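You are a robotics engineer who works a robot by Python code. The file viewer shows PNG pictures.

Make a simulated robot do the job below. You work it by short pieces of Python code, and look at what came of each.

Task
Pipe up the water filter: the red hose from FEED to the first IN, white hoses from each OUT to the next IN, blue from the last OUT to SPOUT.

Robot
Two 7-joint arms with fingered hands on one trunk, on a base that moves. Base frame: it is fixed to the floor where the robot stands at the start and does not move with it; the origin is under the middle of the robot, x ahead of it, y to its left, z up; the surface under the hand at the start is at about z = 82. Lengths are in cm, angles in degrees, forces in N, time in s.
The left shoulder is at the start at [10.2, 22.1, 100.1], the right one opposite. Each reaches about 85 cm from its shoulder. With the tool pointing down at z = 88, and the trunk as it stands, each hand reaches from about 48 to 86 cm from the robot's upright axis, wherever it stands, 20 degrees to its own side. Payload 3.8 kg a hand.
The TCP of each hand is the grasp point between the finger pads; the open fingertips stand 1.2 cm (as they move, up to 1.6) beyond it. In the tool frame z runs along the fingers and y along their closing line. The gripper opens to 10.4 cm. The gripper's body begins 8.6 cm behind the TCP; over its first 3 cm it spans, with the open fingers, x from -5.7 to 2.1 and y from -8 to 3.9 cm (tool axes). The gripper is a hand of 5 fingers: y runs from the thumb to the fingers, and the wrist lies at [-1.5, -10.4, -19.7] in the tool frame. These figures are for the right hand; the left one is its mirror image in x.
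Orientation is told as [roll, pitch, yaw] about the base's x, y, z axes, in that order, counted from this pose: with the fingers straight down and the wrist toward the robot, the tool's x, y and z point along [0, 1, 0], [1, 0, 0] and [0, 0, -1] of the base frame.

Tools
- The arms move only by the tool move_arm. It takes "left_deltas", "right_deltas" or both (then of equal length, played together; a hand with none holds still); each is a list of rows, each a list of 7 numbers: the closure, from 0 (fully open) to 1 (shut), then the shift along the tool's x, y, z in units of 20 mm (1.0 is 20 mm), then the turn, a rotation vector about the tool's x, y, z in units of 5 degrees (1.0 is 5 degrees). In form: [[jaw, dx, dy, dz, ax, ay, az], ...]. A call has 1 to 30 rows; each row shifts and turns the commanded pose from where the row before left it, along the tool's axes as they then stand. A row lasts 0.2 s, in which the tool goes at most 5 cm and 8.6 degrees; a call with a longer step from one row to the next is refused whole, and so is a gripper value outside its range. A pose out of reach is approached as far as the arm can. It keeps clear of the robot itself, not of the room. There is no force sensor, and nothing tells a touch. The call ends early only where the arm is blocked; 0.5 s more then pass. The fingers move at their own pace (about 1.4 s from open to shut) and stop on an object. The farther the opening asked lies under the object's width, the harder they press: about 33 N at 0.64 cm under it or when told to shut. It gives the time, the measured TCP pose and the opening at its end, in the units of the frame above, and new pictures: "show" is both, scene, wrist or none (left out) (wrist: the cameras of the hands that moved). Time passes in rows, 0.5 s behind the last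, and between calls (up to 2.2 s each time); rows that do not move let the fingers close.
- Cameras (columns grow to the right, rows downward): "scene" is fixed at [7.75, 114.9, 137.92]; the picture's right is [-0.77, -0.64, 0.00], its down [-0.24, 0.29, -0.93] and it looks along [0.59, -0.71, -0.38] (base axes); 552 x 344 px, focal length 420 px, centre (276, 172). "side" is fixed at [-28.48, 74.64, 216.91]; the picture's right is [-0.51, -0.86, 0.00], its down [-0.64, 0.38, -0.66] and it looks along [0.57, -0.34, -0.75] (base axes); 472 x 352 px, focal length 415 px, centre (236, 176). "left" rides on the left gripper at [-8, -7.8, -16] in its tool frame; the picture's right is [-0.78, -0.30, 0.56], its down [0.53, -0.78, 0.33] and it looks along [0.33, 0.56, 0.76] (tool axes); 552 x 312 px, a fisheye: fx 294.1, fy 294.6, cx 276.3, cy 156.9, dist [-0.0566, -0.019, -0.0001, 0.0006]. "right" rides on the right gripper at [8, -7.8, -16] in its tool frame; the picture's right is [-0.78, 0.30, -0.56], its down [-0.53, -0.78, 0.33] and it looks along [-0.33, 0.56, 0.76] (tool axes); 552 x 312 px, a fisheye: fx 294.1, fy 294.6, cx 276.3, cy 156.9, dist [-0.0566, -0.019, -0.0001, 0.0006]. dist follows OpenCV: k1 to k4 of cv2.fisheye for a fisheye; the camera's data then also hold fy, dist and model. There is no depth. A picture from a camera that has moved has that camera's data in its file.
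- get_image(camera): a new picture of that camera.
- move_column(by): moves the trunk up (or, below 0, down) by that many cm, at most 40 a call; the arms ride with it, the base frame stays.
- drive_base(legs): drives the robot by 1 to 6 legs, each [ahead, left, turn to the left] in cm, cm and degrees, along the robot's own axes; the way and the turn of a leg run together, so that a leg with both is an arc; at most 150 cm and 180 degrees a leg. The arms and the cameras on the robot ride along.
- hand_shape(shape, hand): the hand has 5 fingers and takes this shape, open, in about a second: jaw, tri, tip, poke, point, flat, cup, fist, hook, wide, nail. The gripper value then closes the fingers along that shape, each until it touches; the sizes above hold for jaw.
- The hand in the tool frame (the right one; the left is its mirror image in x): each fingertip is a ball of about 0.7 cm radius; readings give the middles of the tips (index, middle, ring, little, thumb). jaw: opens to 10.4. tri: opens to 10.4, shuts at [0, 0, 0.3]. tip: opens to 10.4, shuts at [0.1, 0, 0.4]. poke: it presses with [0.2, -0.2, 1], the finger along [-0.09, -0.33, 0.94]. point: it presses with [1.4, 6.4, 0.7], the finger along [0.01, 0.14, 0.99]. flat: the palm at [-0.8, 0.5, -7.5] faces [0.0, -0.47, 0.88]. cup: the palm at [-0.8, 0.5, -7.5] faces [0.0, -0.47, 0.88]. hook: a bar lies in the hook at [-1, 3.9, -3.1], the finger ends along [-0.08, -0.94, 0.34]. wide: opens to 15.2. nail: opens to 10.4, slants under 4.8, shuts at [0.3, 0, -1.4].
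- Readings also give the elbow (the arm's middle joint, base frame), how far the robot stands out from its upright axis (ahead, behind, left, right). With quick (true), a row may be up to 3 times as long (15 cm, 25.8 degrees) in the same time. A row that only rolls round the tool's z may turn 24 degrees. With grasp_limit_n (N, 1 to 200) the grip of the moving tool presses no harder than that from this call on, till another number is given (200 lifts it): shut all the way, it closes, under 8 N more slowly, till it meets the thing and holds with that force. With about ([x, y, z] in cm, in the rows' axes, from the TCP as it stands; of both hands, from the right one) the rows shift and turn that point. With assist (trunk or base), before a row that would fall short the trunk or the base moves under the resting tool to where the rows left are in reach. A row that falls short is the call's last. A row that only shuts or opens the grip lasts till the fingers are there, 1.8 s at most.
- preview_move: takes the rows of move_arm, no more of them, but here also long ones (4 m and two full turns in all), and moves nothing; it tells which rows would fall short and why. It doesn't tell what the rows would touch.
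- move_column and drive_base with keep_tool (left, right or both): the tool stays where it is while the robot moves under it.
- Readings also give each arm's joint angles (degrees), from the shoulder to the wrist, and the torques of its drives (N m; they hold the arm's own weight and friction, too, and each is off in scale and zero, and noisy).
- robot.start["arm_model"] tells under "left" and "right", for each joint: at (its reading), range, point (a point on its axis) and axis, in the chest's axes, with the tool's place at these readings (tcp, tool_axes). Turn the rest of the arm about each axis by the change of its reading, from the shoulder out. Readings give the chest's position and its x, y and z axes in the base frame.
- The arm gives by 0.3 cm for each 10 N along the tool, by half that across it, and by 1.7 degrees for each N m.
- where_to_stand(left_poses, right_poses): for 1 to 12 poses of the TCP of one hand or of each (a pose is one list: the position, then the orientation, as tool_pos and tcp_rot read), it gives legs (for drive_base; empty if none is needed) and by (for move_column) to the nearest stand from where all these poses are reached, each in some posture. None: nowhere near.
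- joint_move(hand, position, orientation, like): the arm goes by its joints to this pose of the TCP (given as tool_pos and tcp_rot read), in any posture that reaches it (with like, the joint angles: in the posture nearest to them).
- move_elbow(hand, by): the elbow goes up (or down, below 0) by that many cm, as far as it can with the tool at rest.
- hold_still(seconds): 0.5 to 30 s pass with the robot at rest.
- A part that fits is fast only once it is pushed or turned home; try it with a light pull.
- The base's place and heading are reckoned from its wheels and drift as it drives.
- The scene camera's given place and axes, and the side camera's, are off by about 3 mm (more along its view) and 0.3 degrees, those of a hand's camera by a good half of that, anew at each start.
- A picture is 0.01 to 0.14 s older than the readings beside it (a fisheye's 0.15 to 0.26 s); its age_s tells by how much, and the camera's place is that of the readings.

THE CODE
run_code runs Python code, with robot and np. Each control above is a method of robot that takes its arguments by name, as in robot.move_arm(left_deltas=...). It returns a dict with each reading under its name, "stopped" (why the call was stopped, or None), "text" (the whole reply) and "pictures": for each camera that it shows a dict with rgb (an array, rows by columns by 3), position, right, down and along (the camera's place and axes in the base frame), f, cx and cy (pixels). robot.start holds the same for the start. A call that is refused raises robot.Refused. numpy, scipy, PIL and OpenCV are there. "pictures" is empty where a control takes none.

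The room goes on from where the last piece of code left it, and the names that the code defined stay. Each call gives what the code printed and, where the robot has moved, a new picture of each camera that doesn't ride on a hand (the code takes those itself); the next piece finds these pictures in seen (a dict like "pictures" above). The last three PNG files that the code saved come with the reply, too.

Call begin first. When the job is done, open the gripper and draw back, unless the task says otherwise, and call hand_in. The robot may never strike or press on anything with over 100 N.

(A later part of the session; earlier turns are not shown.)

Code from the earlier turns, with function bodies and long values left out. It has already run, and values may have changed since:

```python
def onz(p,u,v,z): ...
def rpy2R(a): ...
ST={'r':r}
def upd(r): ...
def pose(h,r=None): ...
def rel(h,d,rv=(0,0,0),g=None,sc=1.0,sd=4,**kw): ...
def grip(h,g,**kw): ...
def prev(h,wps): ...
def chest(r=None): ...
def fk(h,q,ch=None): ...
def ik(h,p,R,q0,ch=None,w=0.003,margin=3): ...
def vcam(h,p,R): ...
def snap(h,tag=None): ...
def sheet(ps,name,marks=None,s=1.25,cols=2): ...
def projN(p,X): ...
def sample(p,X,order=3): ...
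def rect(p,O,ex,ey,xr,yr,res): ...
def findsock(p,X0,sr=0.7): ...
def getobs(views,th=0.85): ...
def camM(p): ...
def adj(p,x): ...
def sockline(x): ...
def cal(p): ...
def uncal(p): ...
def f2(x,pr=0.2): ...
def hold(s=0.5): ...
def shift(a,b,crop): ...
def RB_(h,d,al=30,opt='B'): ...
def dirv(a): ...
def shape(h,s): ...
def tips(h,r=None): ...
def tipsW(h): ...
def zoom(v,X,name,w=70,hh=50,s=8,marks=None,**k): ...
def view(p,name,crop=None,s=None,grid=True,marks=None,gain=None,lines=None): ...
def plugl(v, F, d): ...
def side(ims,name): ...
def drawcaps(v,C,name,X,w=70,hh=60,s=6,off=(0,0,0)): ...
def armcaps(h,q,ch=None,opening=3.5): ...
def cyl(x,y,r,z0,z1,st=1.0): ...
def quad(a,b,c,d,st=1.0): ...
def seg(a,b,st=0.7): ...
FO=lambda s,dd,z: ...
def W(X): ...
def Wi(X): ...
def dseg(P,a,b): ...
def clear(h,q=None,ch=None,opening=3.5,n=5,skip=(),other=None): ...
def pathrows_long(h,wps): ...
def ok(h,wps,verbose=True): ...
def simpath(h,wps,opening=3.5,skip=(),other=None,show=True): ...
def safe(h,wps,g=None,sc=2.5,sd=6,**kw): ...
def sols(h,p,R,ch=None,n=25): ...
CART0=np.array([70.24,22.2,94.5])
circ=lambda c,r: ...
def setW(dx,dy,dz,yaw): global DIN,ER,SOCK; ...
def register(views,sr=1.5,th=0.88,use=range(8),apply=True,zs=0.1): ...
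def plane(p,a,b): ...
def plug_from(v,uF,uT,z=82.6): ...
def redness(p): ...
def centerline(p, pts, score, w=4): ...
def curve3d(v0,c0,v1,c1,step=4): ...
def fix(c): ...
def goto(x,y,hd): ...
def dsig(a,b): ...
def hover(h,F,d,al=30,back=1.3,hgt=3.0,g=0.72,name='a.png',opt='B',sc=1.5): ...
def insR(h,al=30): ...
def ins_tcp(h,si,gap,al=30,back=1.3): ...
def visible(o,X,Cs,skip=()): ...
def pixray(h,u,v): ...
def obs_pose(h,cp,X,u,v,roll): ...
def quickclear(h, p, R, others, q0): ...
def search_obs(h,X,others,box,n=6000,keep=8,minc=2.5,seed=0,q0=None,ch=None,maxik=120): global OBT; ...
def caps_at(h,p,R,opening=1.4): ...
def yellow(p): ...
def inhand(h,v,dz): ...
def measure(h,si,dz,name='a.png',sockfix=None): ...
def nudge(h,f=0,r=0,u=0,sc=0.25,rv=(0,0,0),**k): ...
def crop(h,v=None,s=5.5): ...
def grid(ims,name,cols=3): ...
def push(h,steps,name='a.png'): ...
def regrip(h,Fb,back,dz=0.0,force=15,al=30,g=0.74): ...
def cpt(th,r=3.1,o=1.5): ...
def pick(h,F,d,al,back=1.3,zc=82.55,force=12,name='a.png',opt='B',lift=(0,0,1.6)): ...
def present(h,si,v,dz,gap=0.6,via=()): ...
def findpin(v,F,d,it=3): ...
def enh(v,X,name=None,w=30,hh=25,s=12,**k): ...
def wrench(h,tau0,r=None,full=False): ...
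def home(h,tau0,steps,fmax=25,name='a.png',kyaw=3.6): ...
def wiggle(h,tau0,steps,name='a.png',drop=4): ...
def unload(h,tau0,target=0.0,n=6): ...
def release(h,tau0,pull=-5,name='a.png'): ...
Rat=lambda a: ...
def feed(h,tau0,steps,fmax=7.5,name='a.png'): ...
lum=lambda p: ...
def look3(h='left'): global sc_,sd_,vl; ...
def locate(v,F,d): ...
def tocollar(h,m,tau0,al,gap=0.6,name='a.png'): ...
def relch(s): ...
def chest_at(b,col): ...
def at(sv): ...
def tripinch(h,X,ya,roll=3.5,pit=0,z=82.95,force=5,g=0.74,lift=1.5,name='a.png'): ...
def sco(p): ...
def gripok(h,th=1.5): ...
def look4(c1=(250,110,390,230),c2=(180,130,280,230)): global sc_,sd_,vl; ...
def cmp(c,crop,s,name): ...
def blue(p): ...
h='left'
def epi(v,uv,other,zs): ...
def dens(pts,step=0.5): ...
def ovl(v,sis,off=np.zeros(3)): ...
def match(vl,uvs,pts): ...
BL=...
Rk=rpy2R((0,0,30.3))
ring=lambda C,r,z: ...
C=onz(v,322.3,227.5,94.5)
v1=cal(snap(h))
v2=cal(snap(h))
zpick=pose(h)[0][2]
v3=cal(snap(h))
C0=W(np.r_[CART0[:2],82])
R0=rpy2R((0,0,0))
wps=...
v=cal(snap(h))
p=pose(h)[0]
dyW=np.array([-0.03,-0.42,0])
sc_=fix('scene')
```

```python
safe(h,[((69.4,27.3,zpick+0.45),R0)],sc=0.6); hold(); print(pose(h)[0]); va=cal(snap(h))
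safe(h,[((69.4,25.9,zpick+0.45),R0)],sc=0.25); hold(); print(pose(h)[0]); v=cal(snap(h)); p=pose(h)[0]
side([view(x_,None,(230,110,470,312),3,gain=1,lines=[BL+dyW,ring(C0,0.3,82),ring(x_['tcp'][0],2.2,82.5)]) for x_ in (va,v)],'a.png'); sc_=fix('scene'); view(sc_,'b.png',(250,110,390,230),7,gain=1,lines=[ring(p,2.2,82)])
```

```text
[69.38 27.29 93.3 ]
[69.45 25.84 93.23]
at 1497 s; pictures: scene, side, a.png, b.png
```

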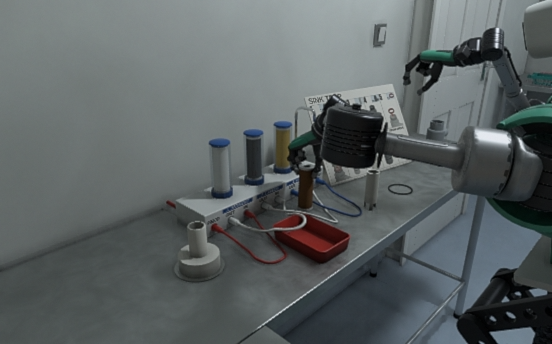

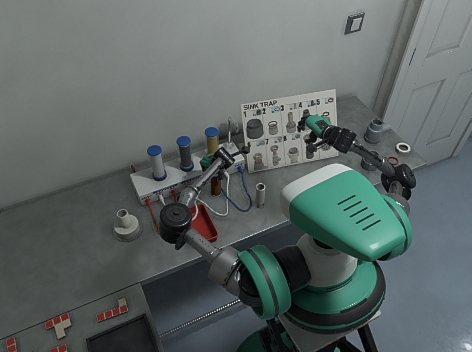

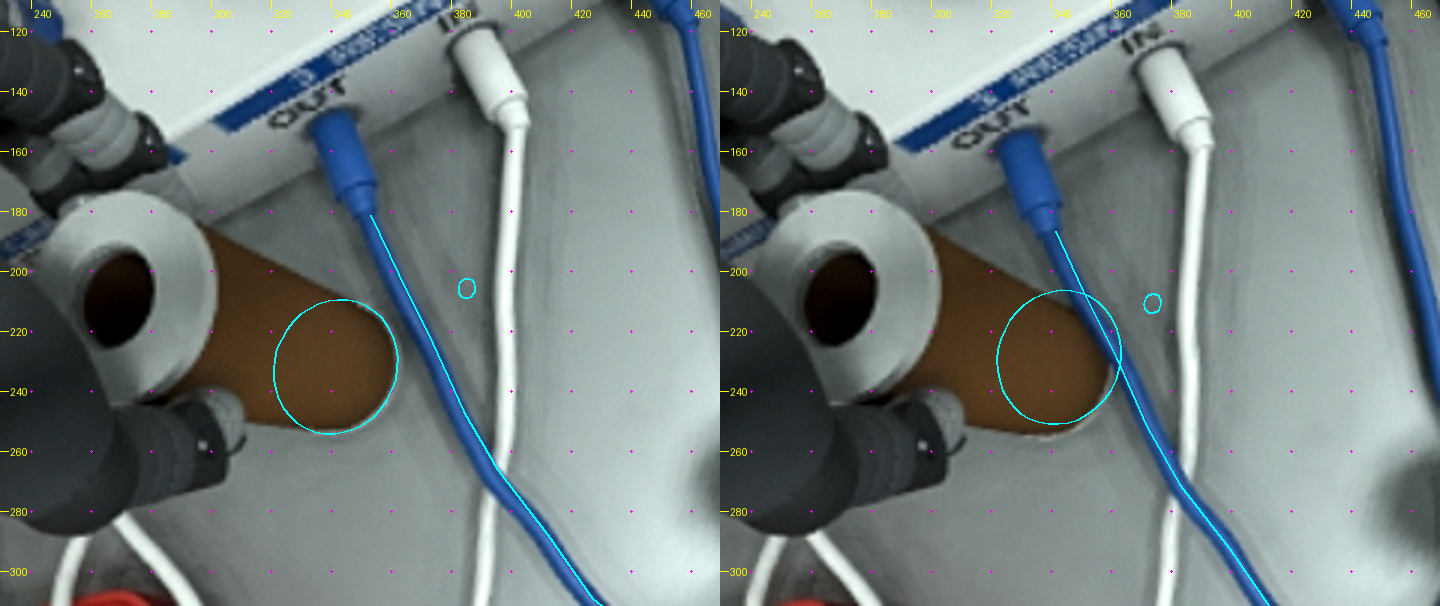

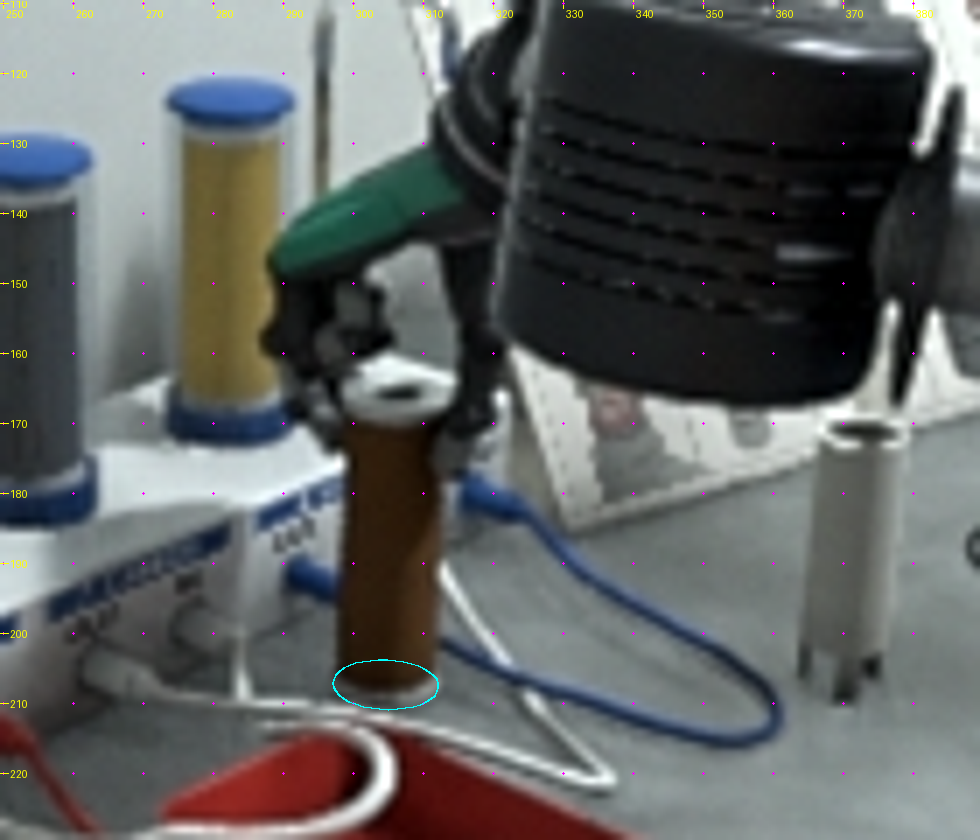

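```python
safe(h,[((69.45,26.2,zpick+0.4),R0)],sc=0.25); hold(); t0=np.array(ST['r'][h+'_joint torques']); va=cal(snap(h))
rel(h,(0,0,zpick-0.08-pose(h)[0][2]),sc=0.2); hold(); print(pose(h)[0],wrench(h,t0)); v=cal(snap(h)); p=pose(h)[0]
side([view(x_,None,(230,110,470,312),3,gain=1,lines=[BL+dyW,ring(C0,0.3,82),ring(x_['tcp'][0],2.2,x_['tcp'][0][2]-zpick+82.2)]) for x_ in (va,v)],'a.png'); sc_=fix('scene'); view(sc_,'b.png',(270,140,350,225),10,gain=1,lines=[ring(p,2.2,82)])
```

```text
[69.3  26.37 92.74] [-0.3   0.46 -1.52]
at 1500 s; pictures: scene, side, a.png, b.png
```

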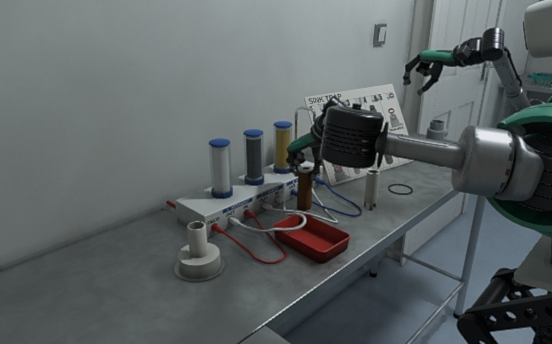

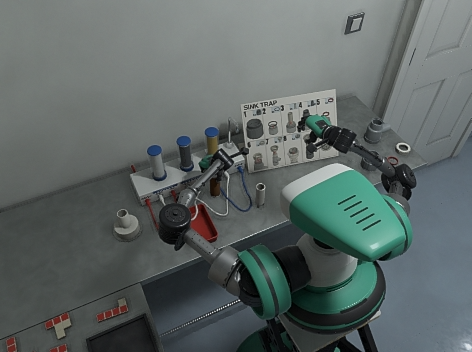

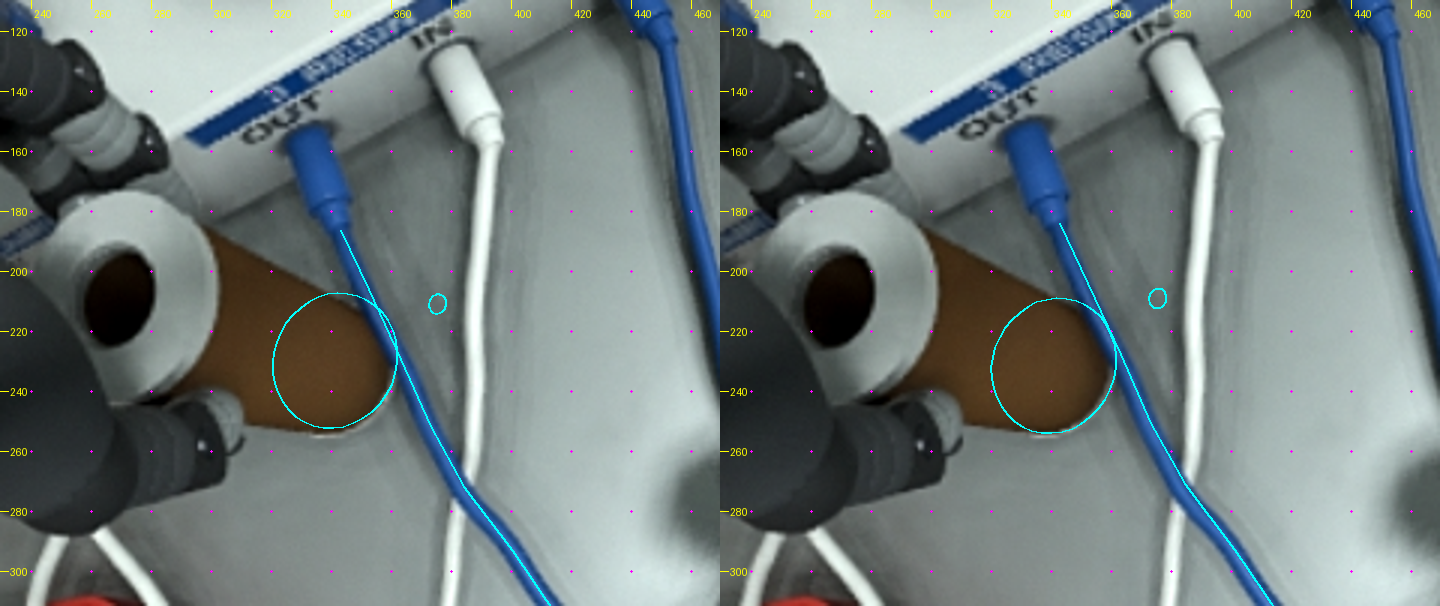

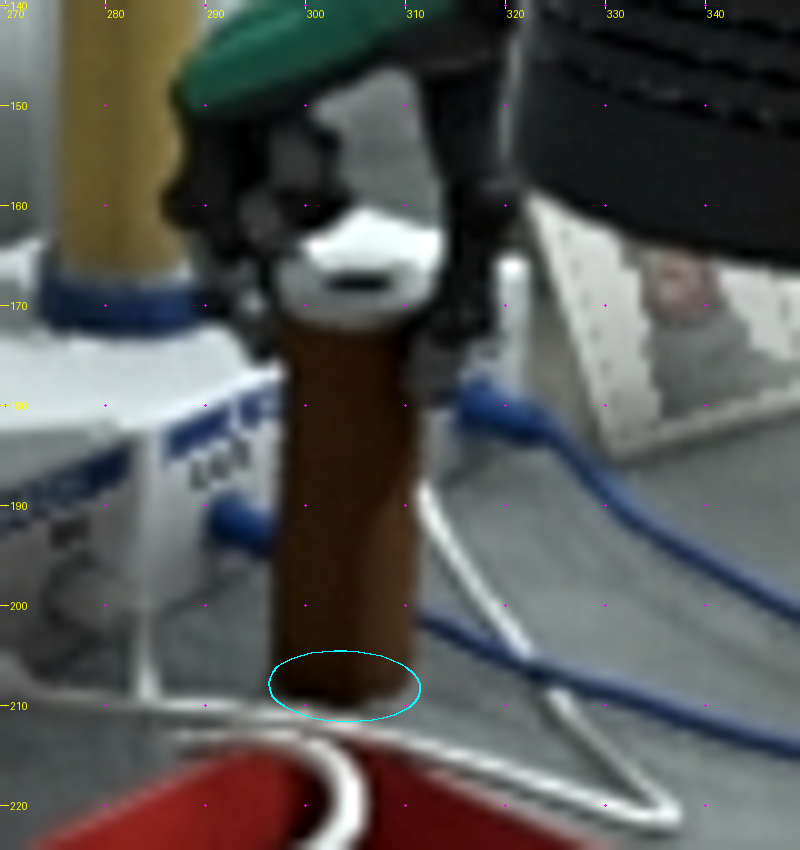

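```python
grip(h,0.55); hold(0.5); grip(h,0.35); hold(1); print(tips(h)[[0,1,4]].ravel()); vb=cal(snap(h))
wps=[(pose(h)[0]+[0,0,5],R0),((66,27,104),R0)]; simpath(h,wps,opening=6.8,skip=('cart',)); safe(h,wps,sc=0.8); hold(1); v=cal(snap(h)); view(v,'a.png',s=2.3)
wps=[((58,34,112),rpy2R((0,-15,5)))]; simpath(h,wps,opening=6.8,skip=('cart',),other=armcaps('right',ST['r']['right_joint angles'])); safe(h,wps,sc=2); hold(1); cmp('scene',(270,140,350,225),8,'b.png')
```

```text
[-0.81  4.01  0.4   0.82  4.11  0.45  0.01 -4.04  0.28]
[69.52 26.15 97.68] q [110.  32. -99.  87.  66. -70.  66.] err 0.0 [(4.7, 'idx1', 'hous'), (5.1, 'idx2', 'hous'), (6.8, 'palm2', 'hous')]
[ 66.  27. 104.] q [116.  36. -96.  95.  71. -77.  66.] err 0.0 [(6.4, 'idx1', 'hous'), (6.7, 'idx2', 'hous'), (9.0, 'curl', 'hous')]
[ 58.  34. 112.] q [126.  55. -92. 124.  64. -87.  77.] err 0.0 [(11.4, 'idx1', 'hous'), (11.5, 'idx2', 'hous'), (14.1, 'curl', 'hous'), (14.3, 'cam', 'o_cam')]
at 1511 s; pictures: scene, side, a.png, b.png
```

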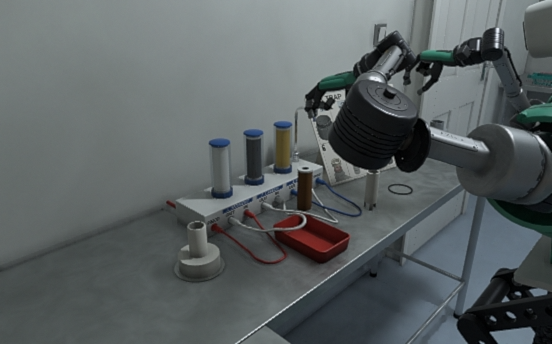

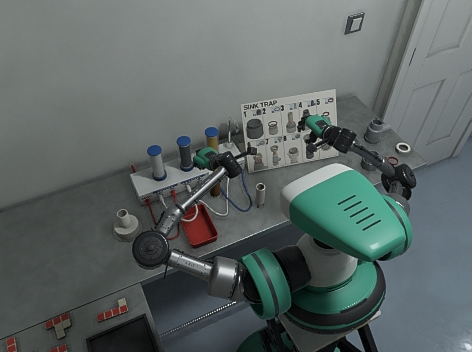

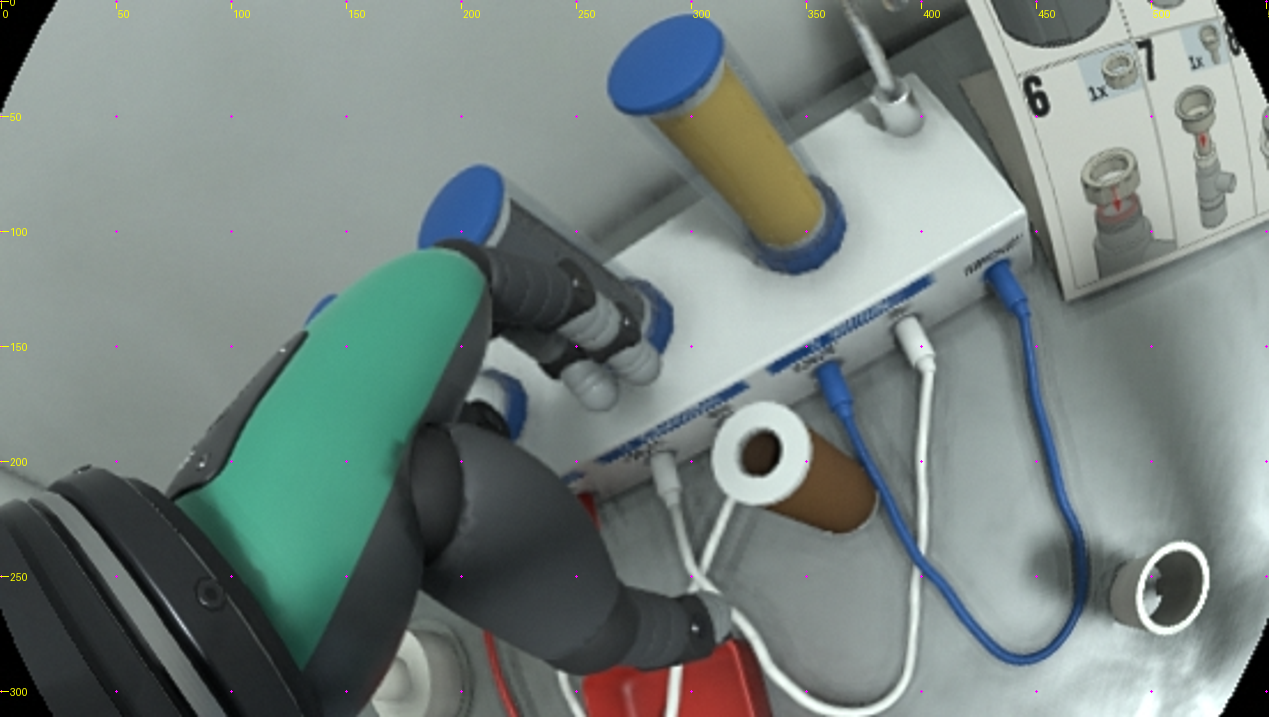

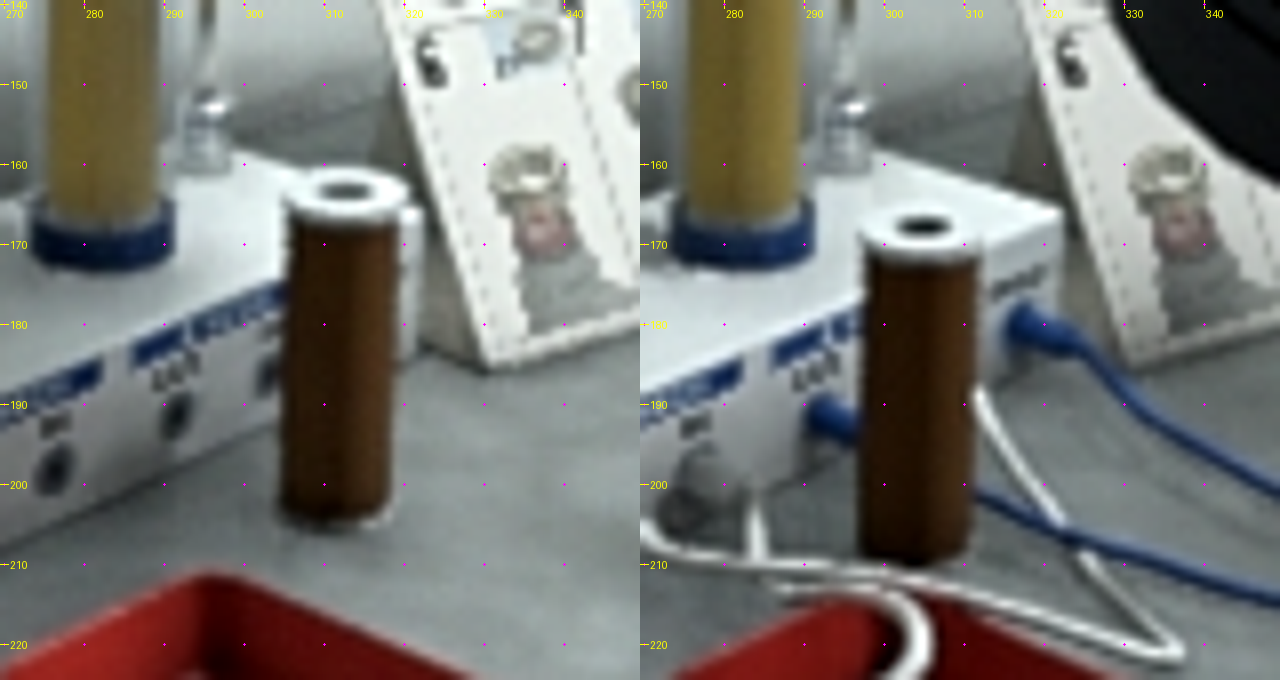

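```python
sc_=fix('scene'); A=onz(sc_,312.6,163.4,94.5); B=onz(sc_,304.9,167.7,94.5); print(A,B,np.linalg.norm(A-B), onz(v,331,196.5,94.5))
grip(h,0.0); grip('right',0.0)
r=upd(robot.drive_base(legs=[[-22,0,0]])); print(r['robot x, y, heading'],r['stopped'])
hold(2)
cmp('scene',(100,80,500,344),1.9,'a.png'); cmp('side',(0,80,440,352),1.75,'b.png')
```

```text
[69.69 22.23 94.5 ] [69.43 26.31 94.5 ] 4.089030142270871 [69.1  26.33 94.5 ]
[-16.34, 23.16, -3.9] None
at 1527 s; pictures: scene, side, a.png, b.png
```

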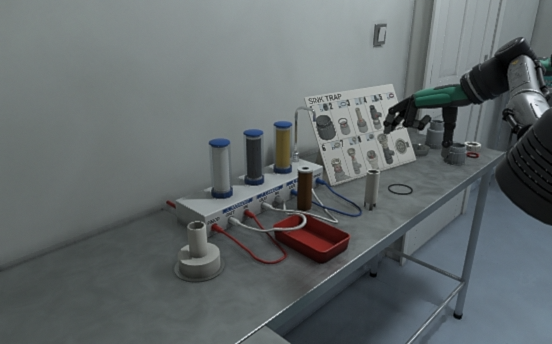

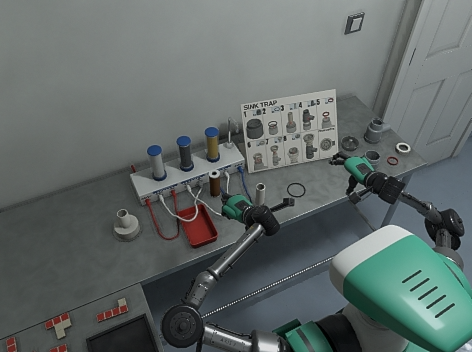

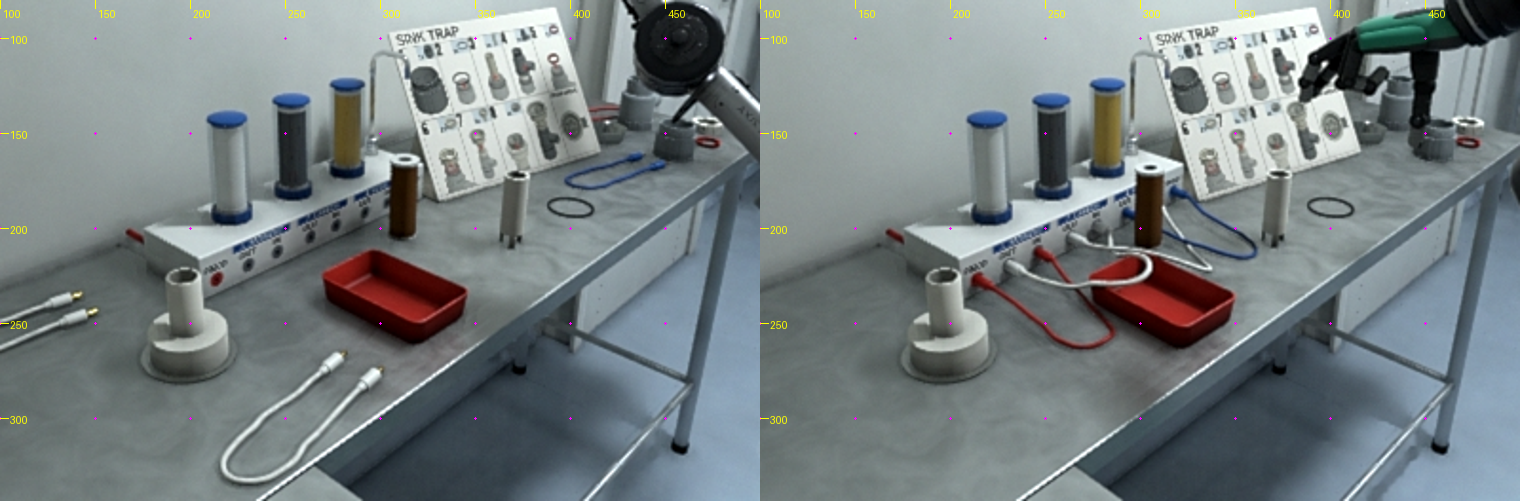

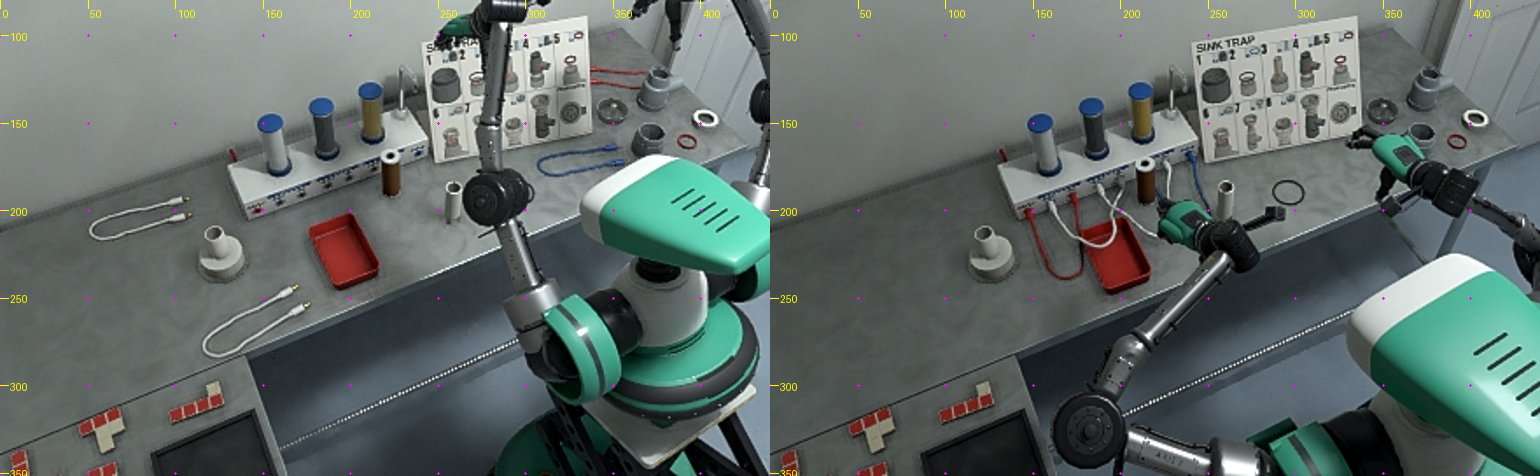

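```python
cmp('side',(165,150,285,255),6,'a.png'); cmp('scene',(380,110,500,200),6,'b.png')
vl=cal(snap('left')); vr=cal(snap('right')); view(vl,'c.png',(200,80,552,312),4,gain=1,grid=False)
print(ST['r']['left_width'],ST['r']['right_width'],pose('left')[0],pose('right')[0])
```

```text
9.57 9.75 [ 35.79  35.48 111.93] [ 30.88  -0.5  115.17]
at 1531 s; pictures: a.png, b.png, c.png
```

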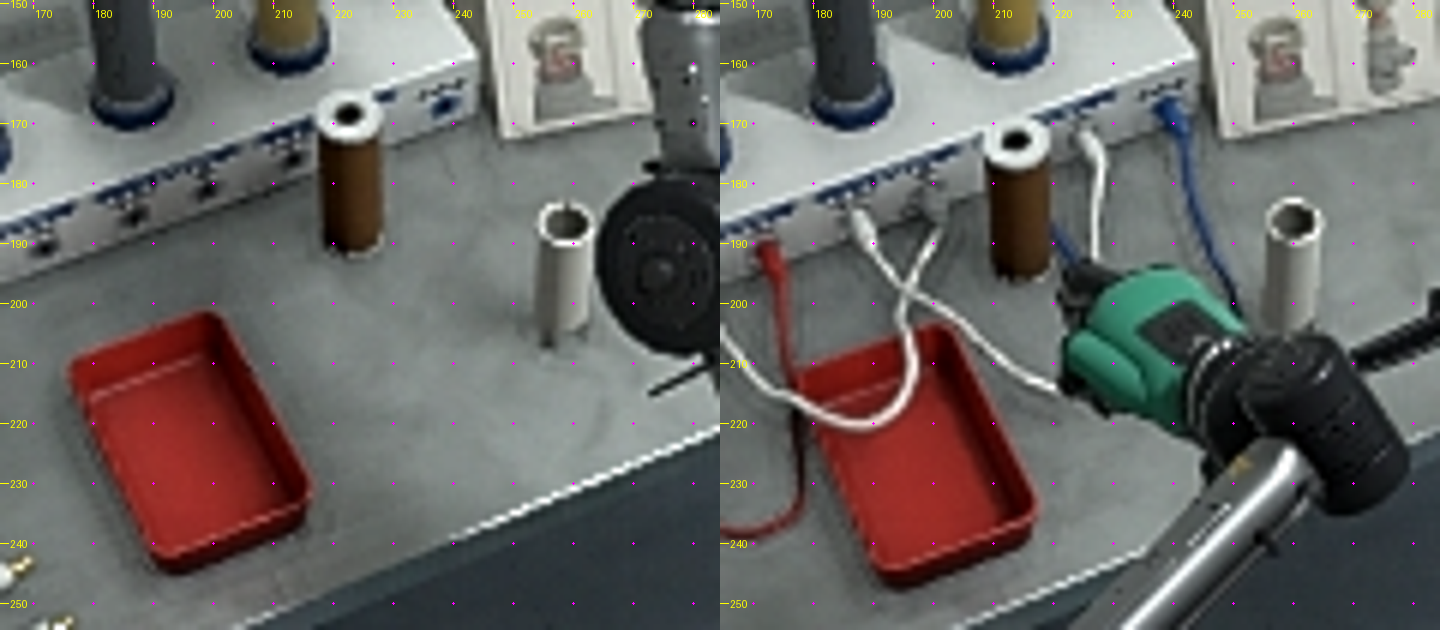

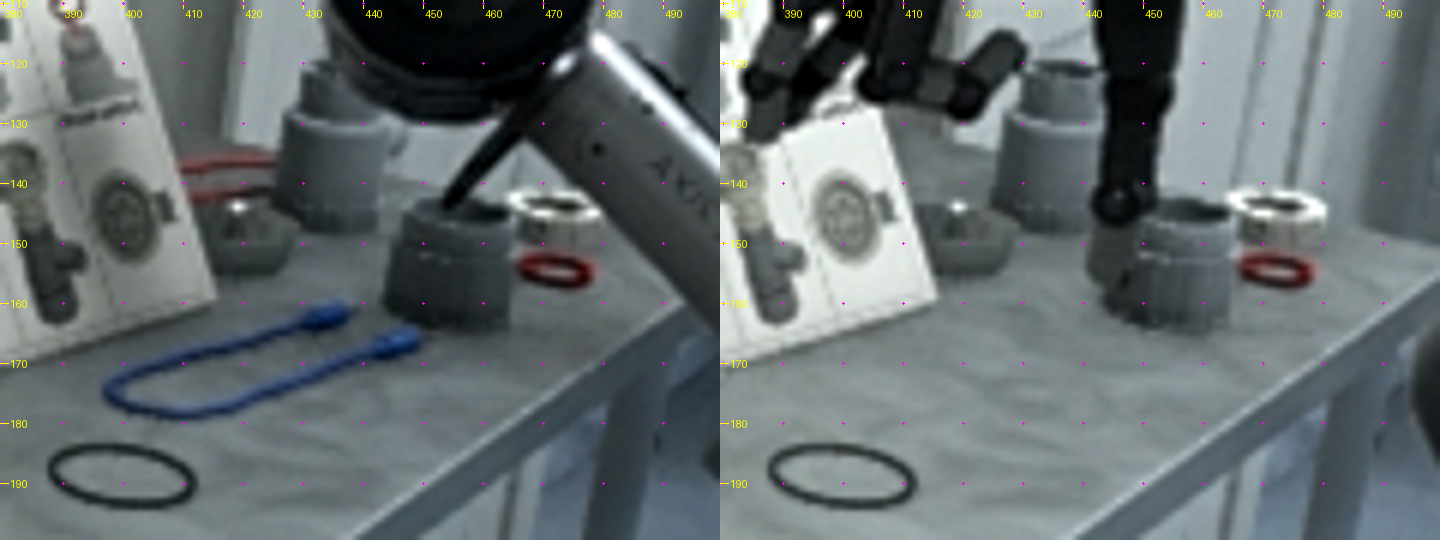

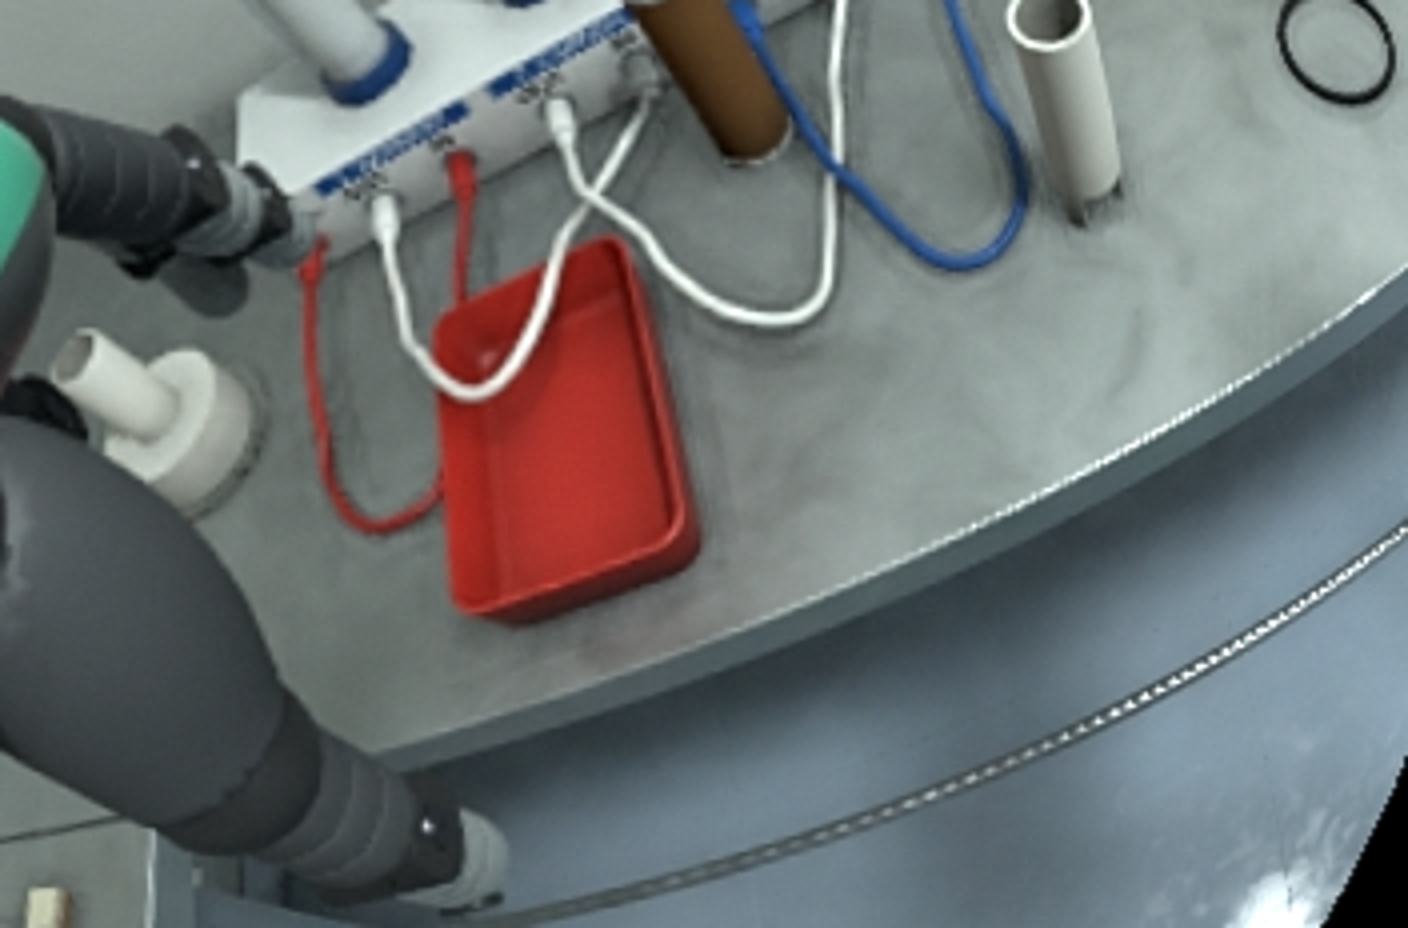

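```python
sd_=fix('side'); print('cart',np.linalg.norm(onz(sd_,222.6,168.5,94.5)-onz(sd_,213.7,172.8,94.5)),'tray',np.linalg.norm(onz(sd_,199.5,201.5,85.6)-onz(sd_,201.3,203.7,85.6)),'tube',np.linalg.norm(onz(sd_,258.8,186.8,93.2)-onz(sd_,260.1,186.2,93.2)))
sc_=fix('scene'); view(sc_,'a.png',(200,165,340,240),10,gain=1,grid=False); view(vr,'b.png',s=2.3,grid=False); view(vl,'c.png',(320,80,400,130),14,gain=1,grid=False)
```

```text
cart 4.1764585221294315 tray 1.352601510492296 tube 0.6010106788627797
at 1533 s; pictures: a.png, b.png, c.png
```

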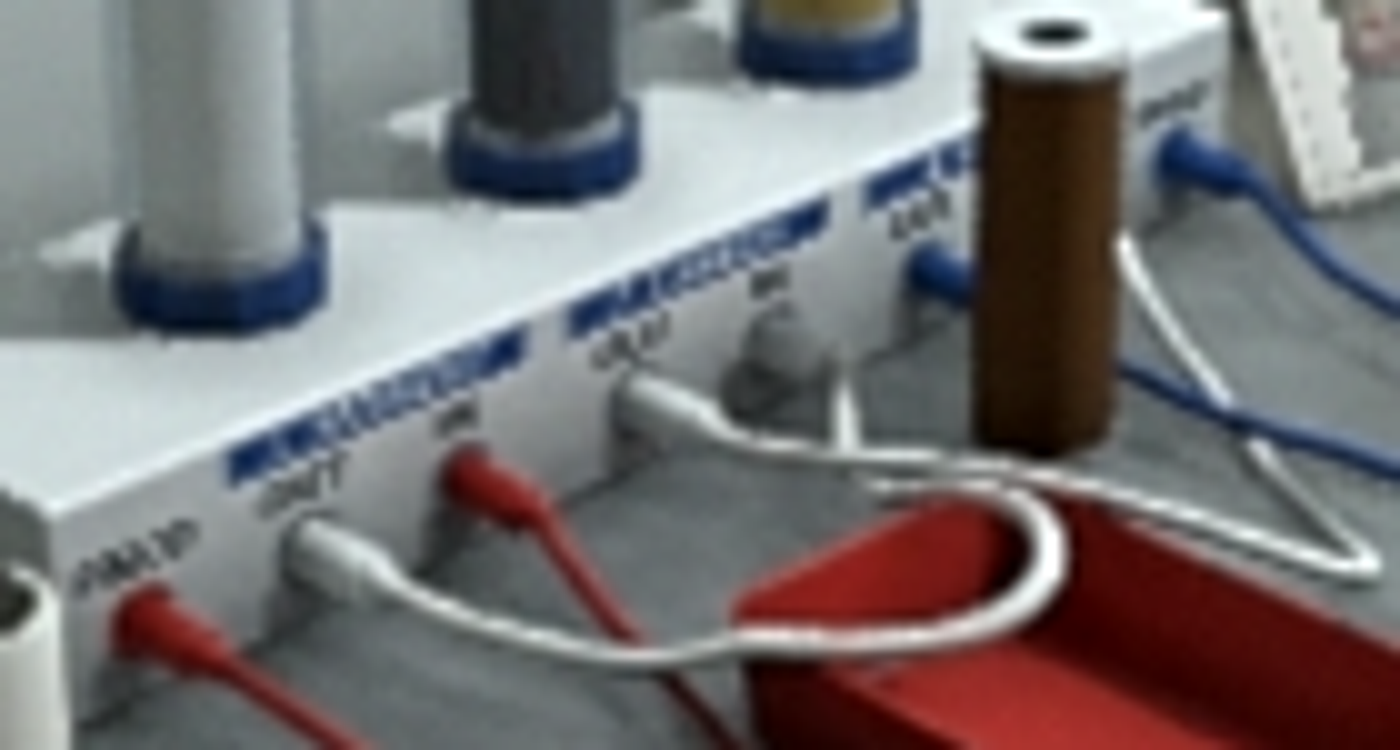

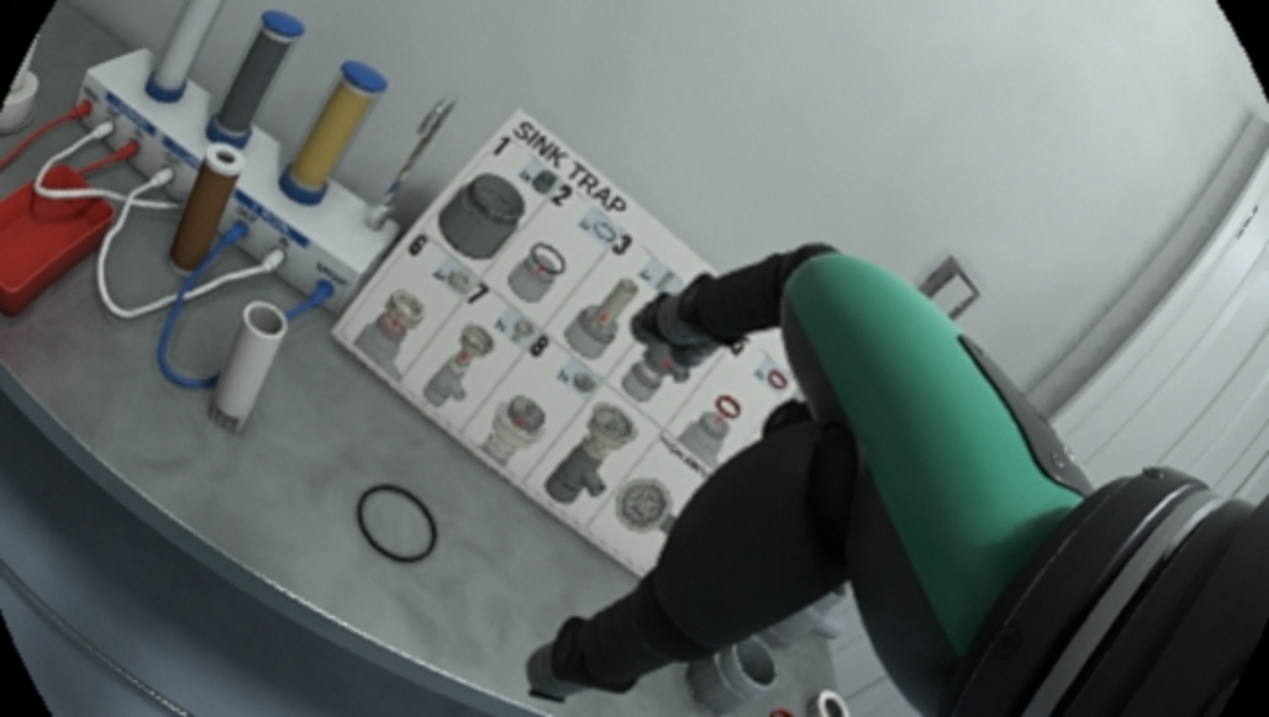

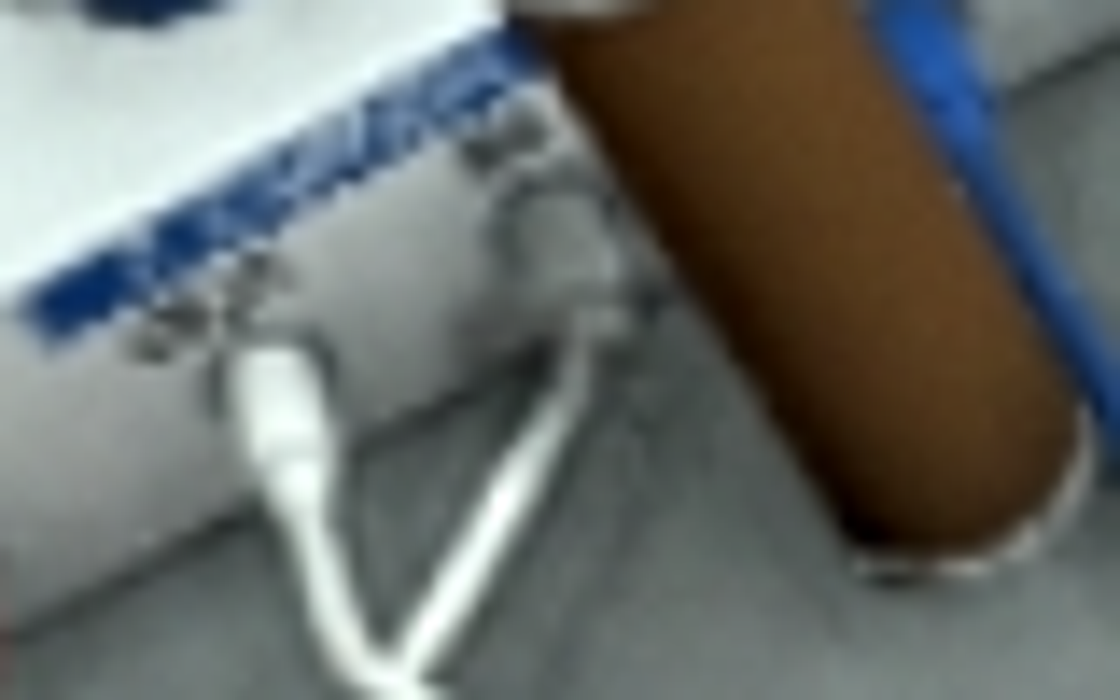

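Request:
hand_in()

```text
Handed in.
```

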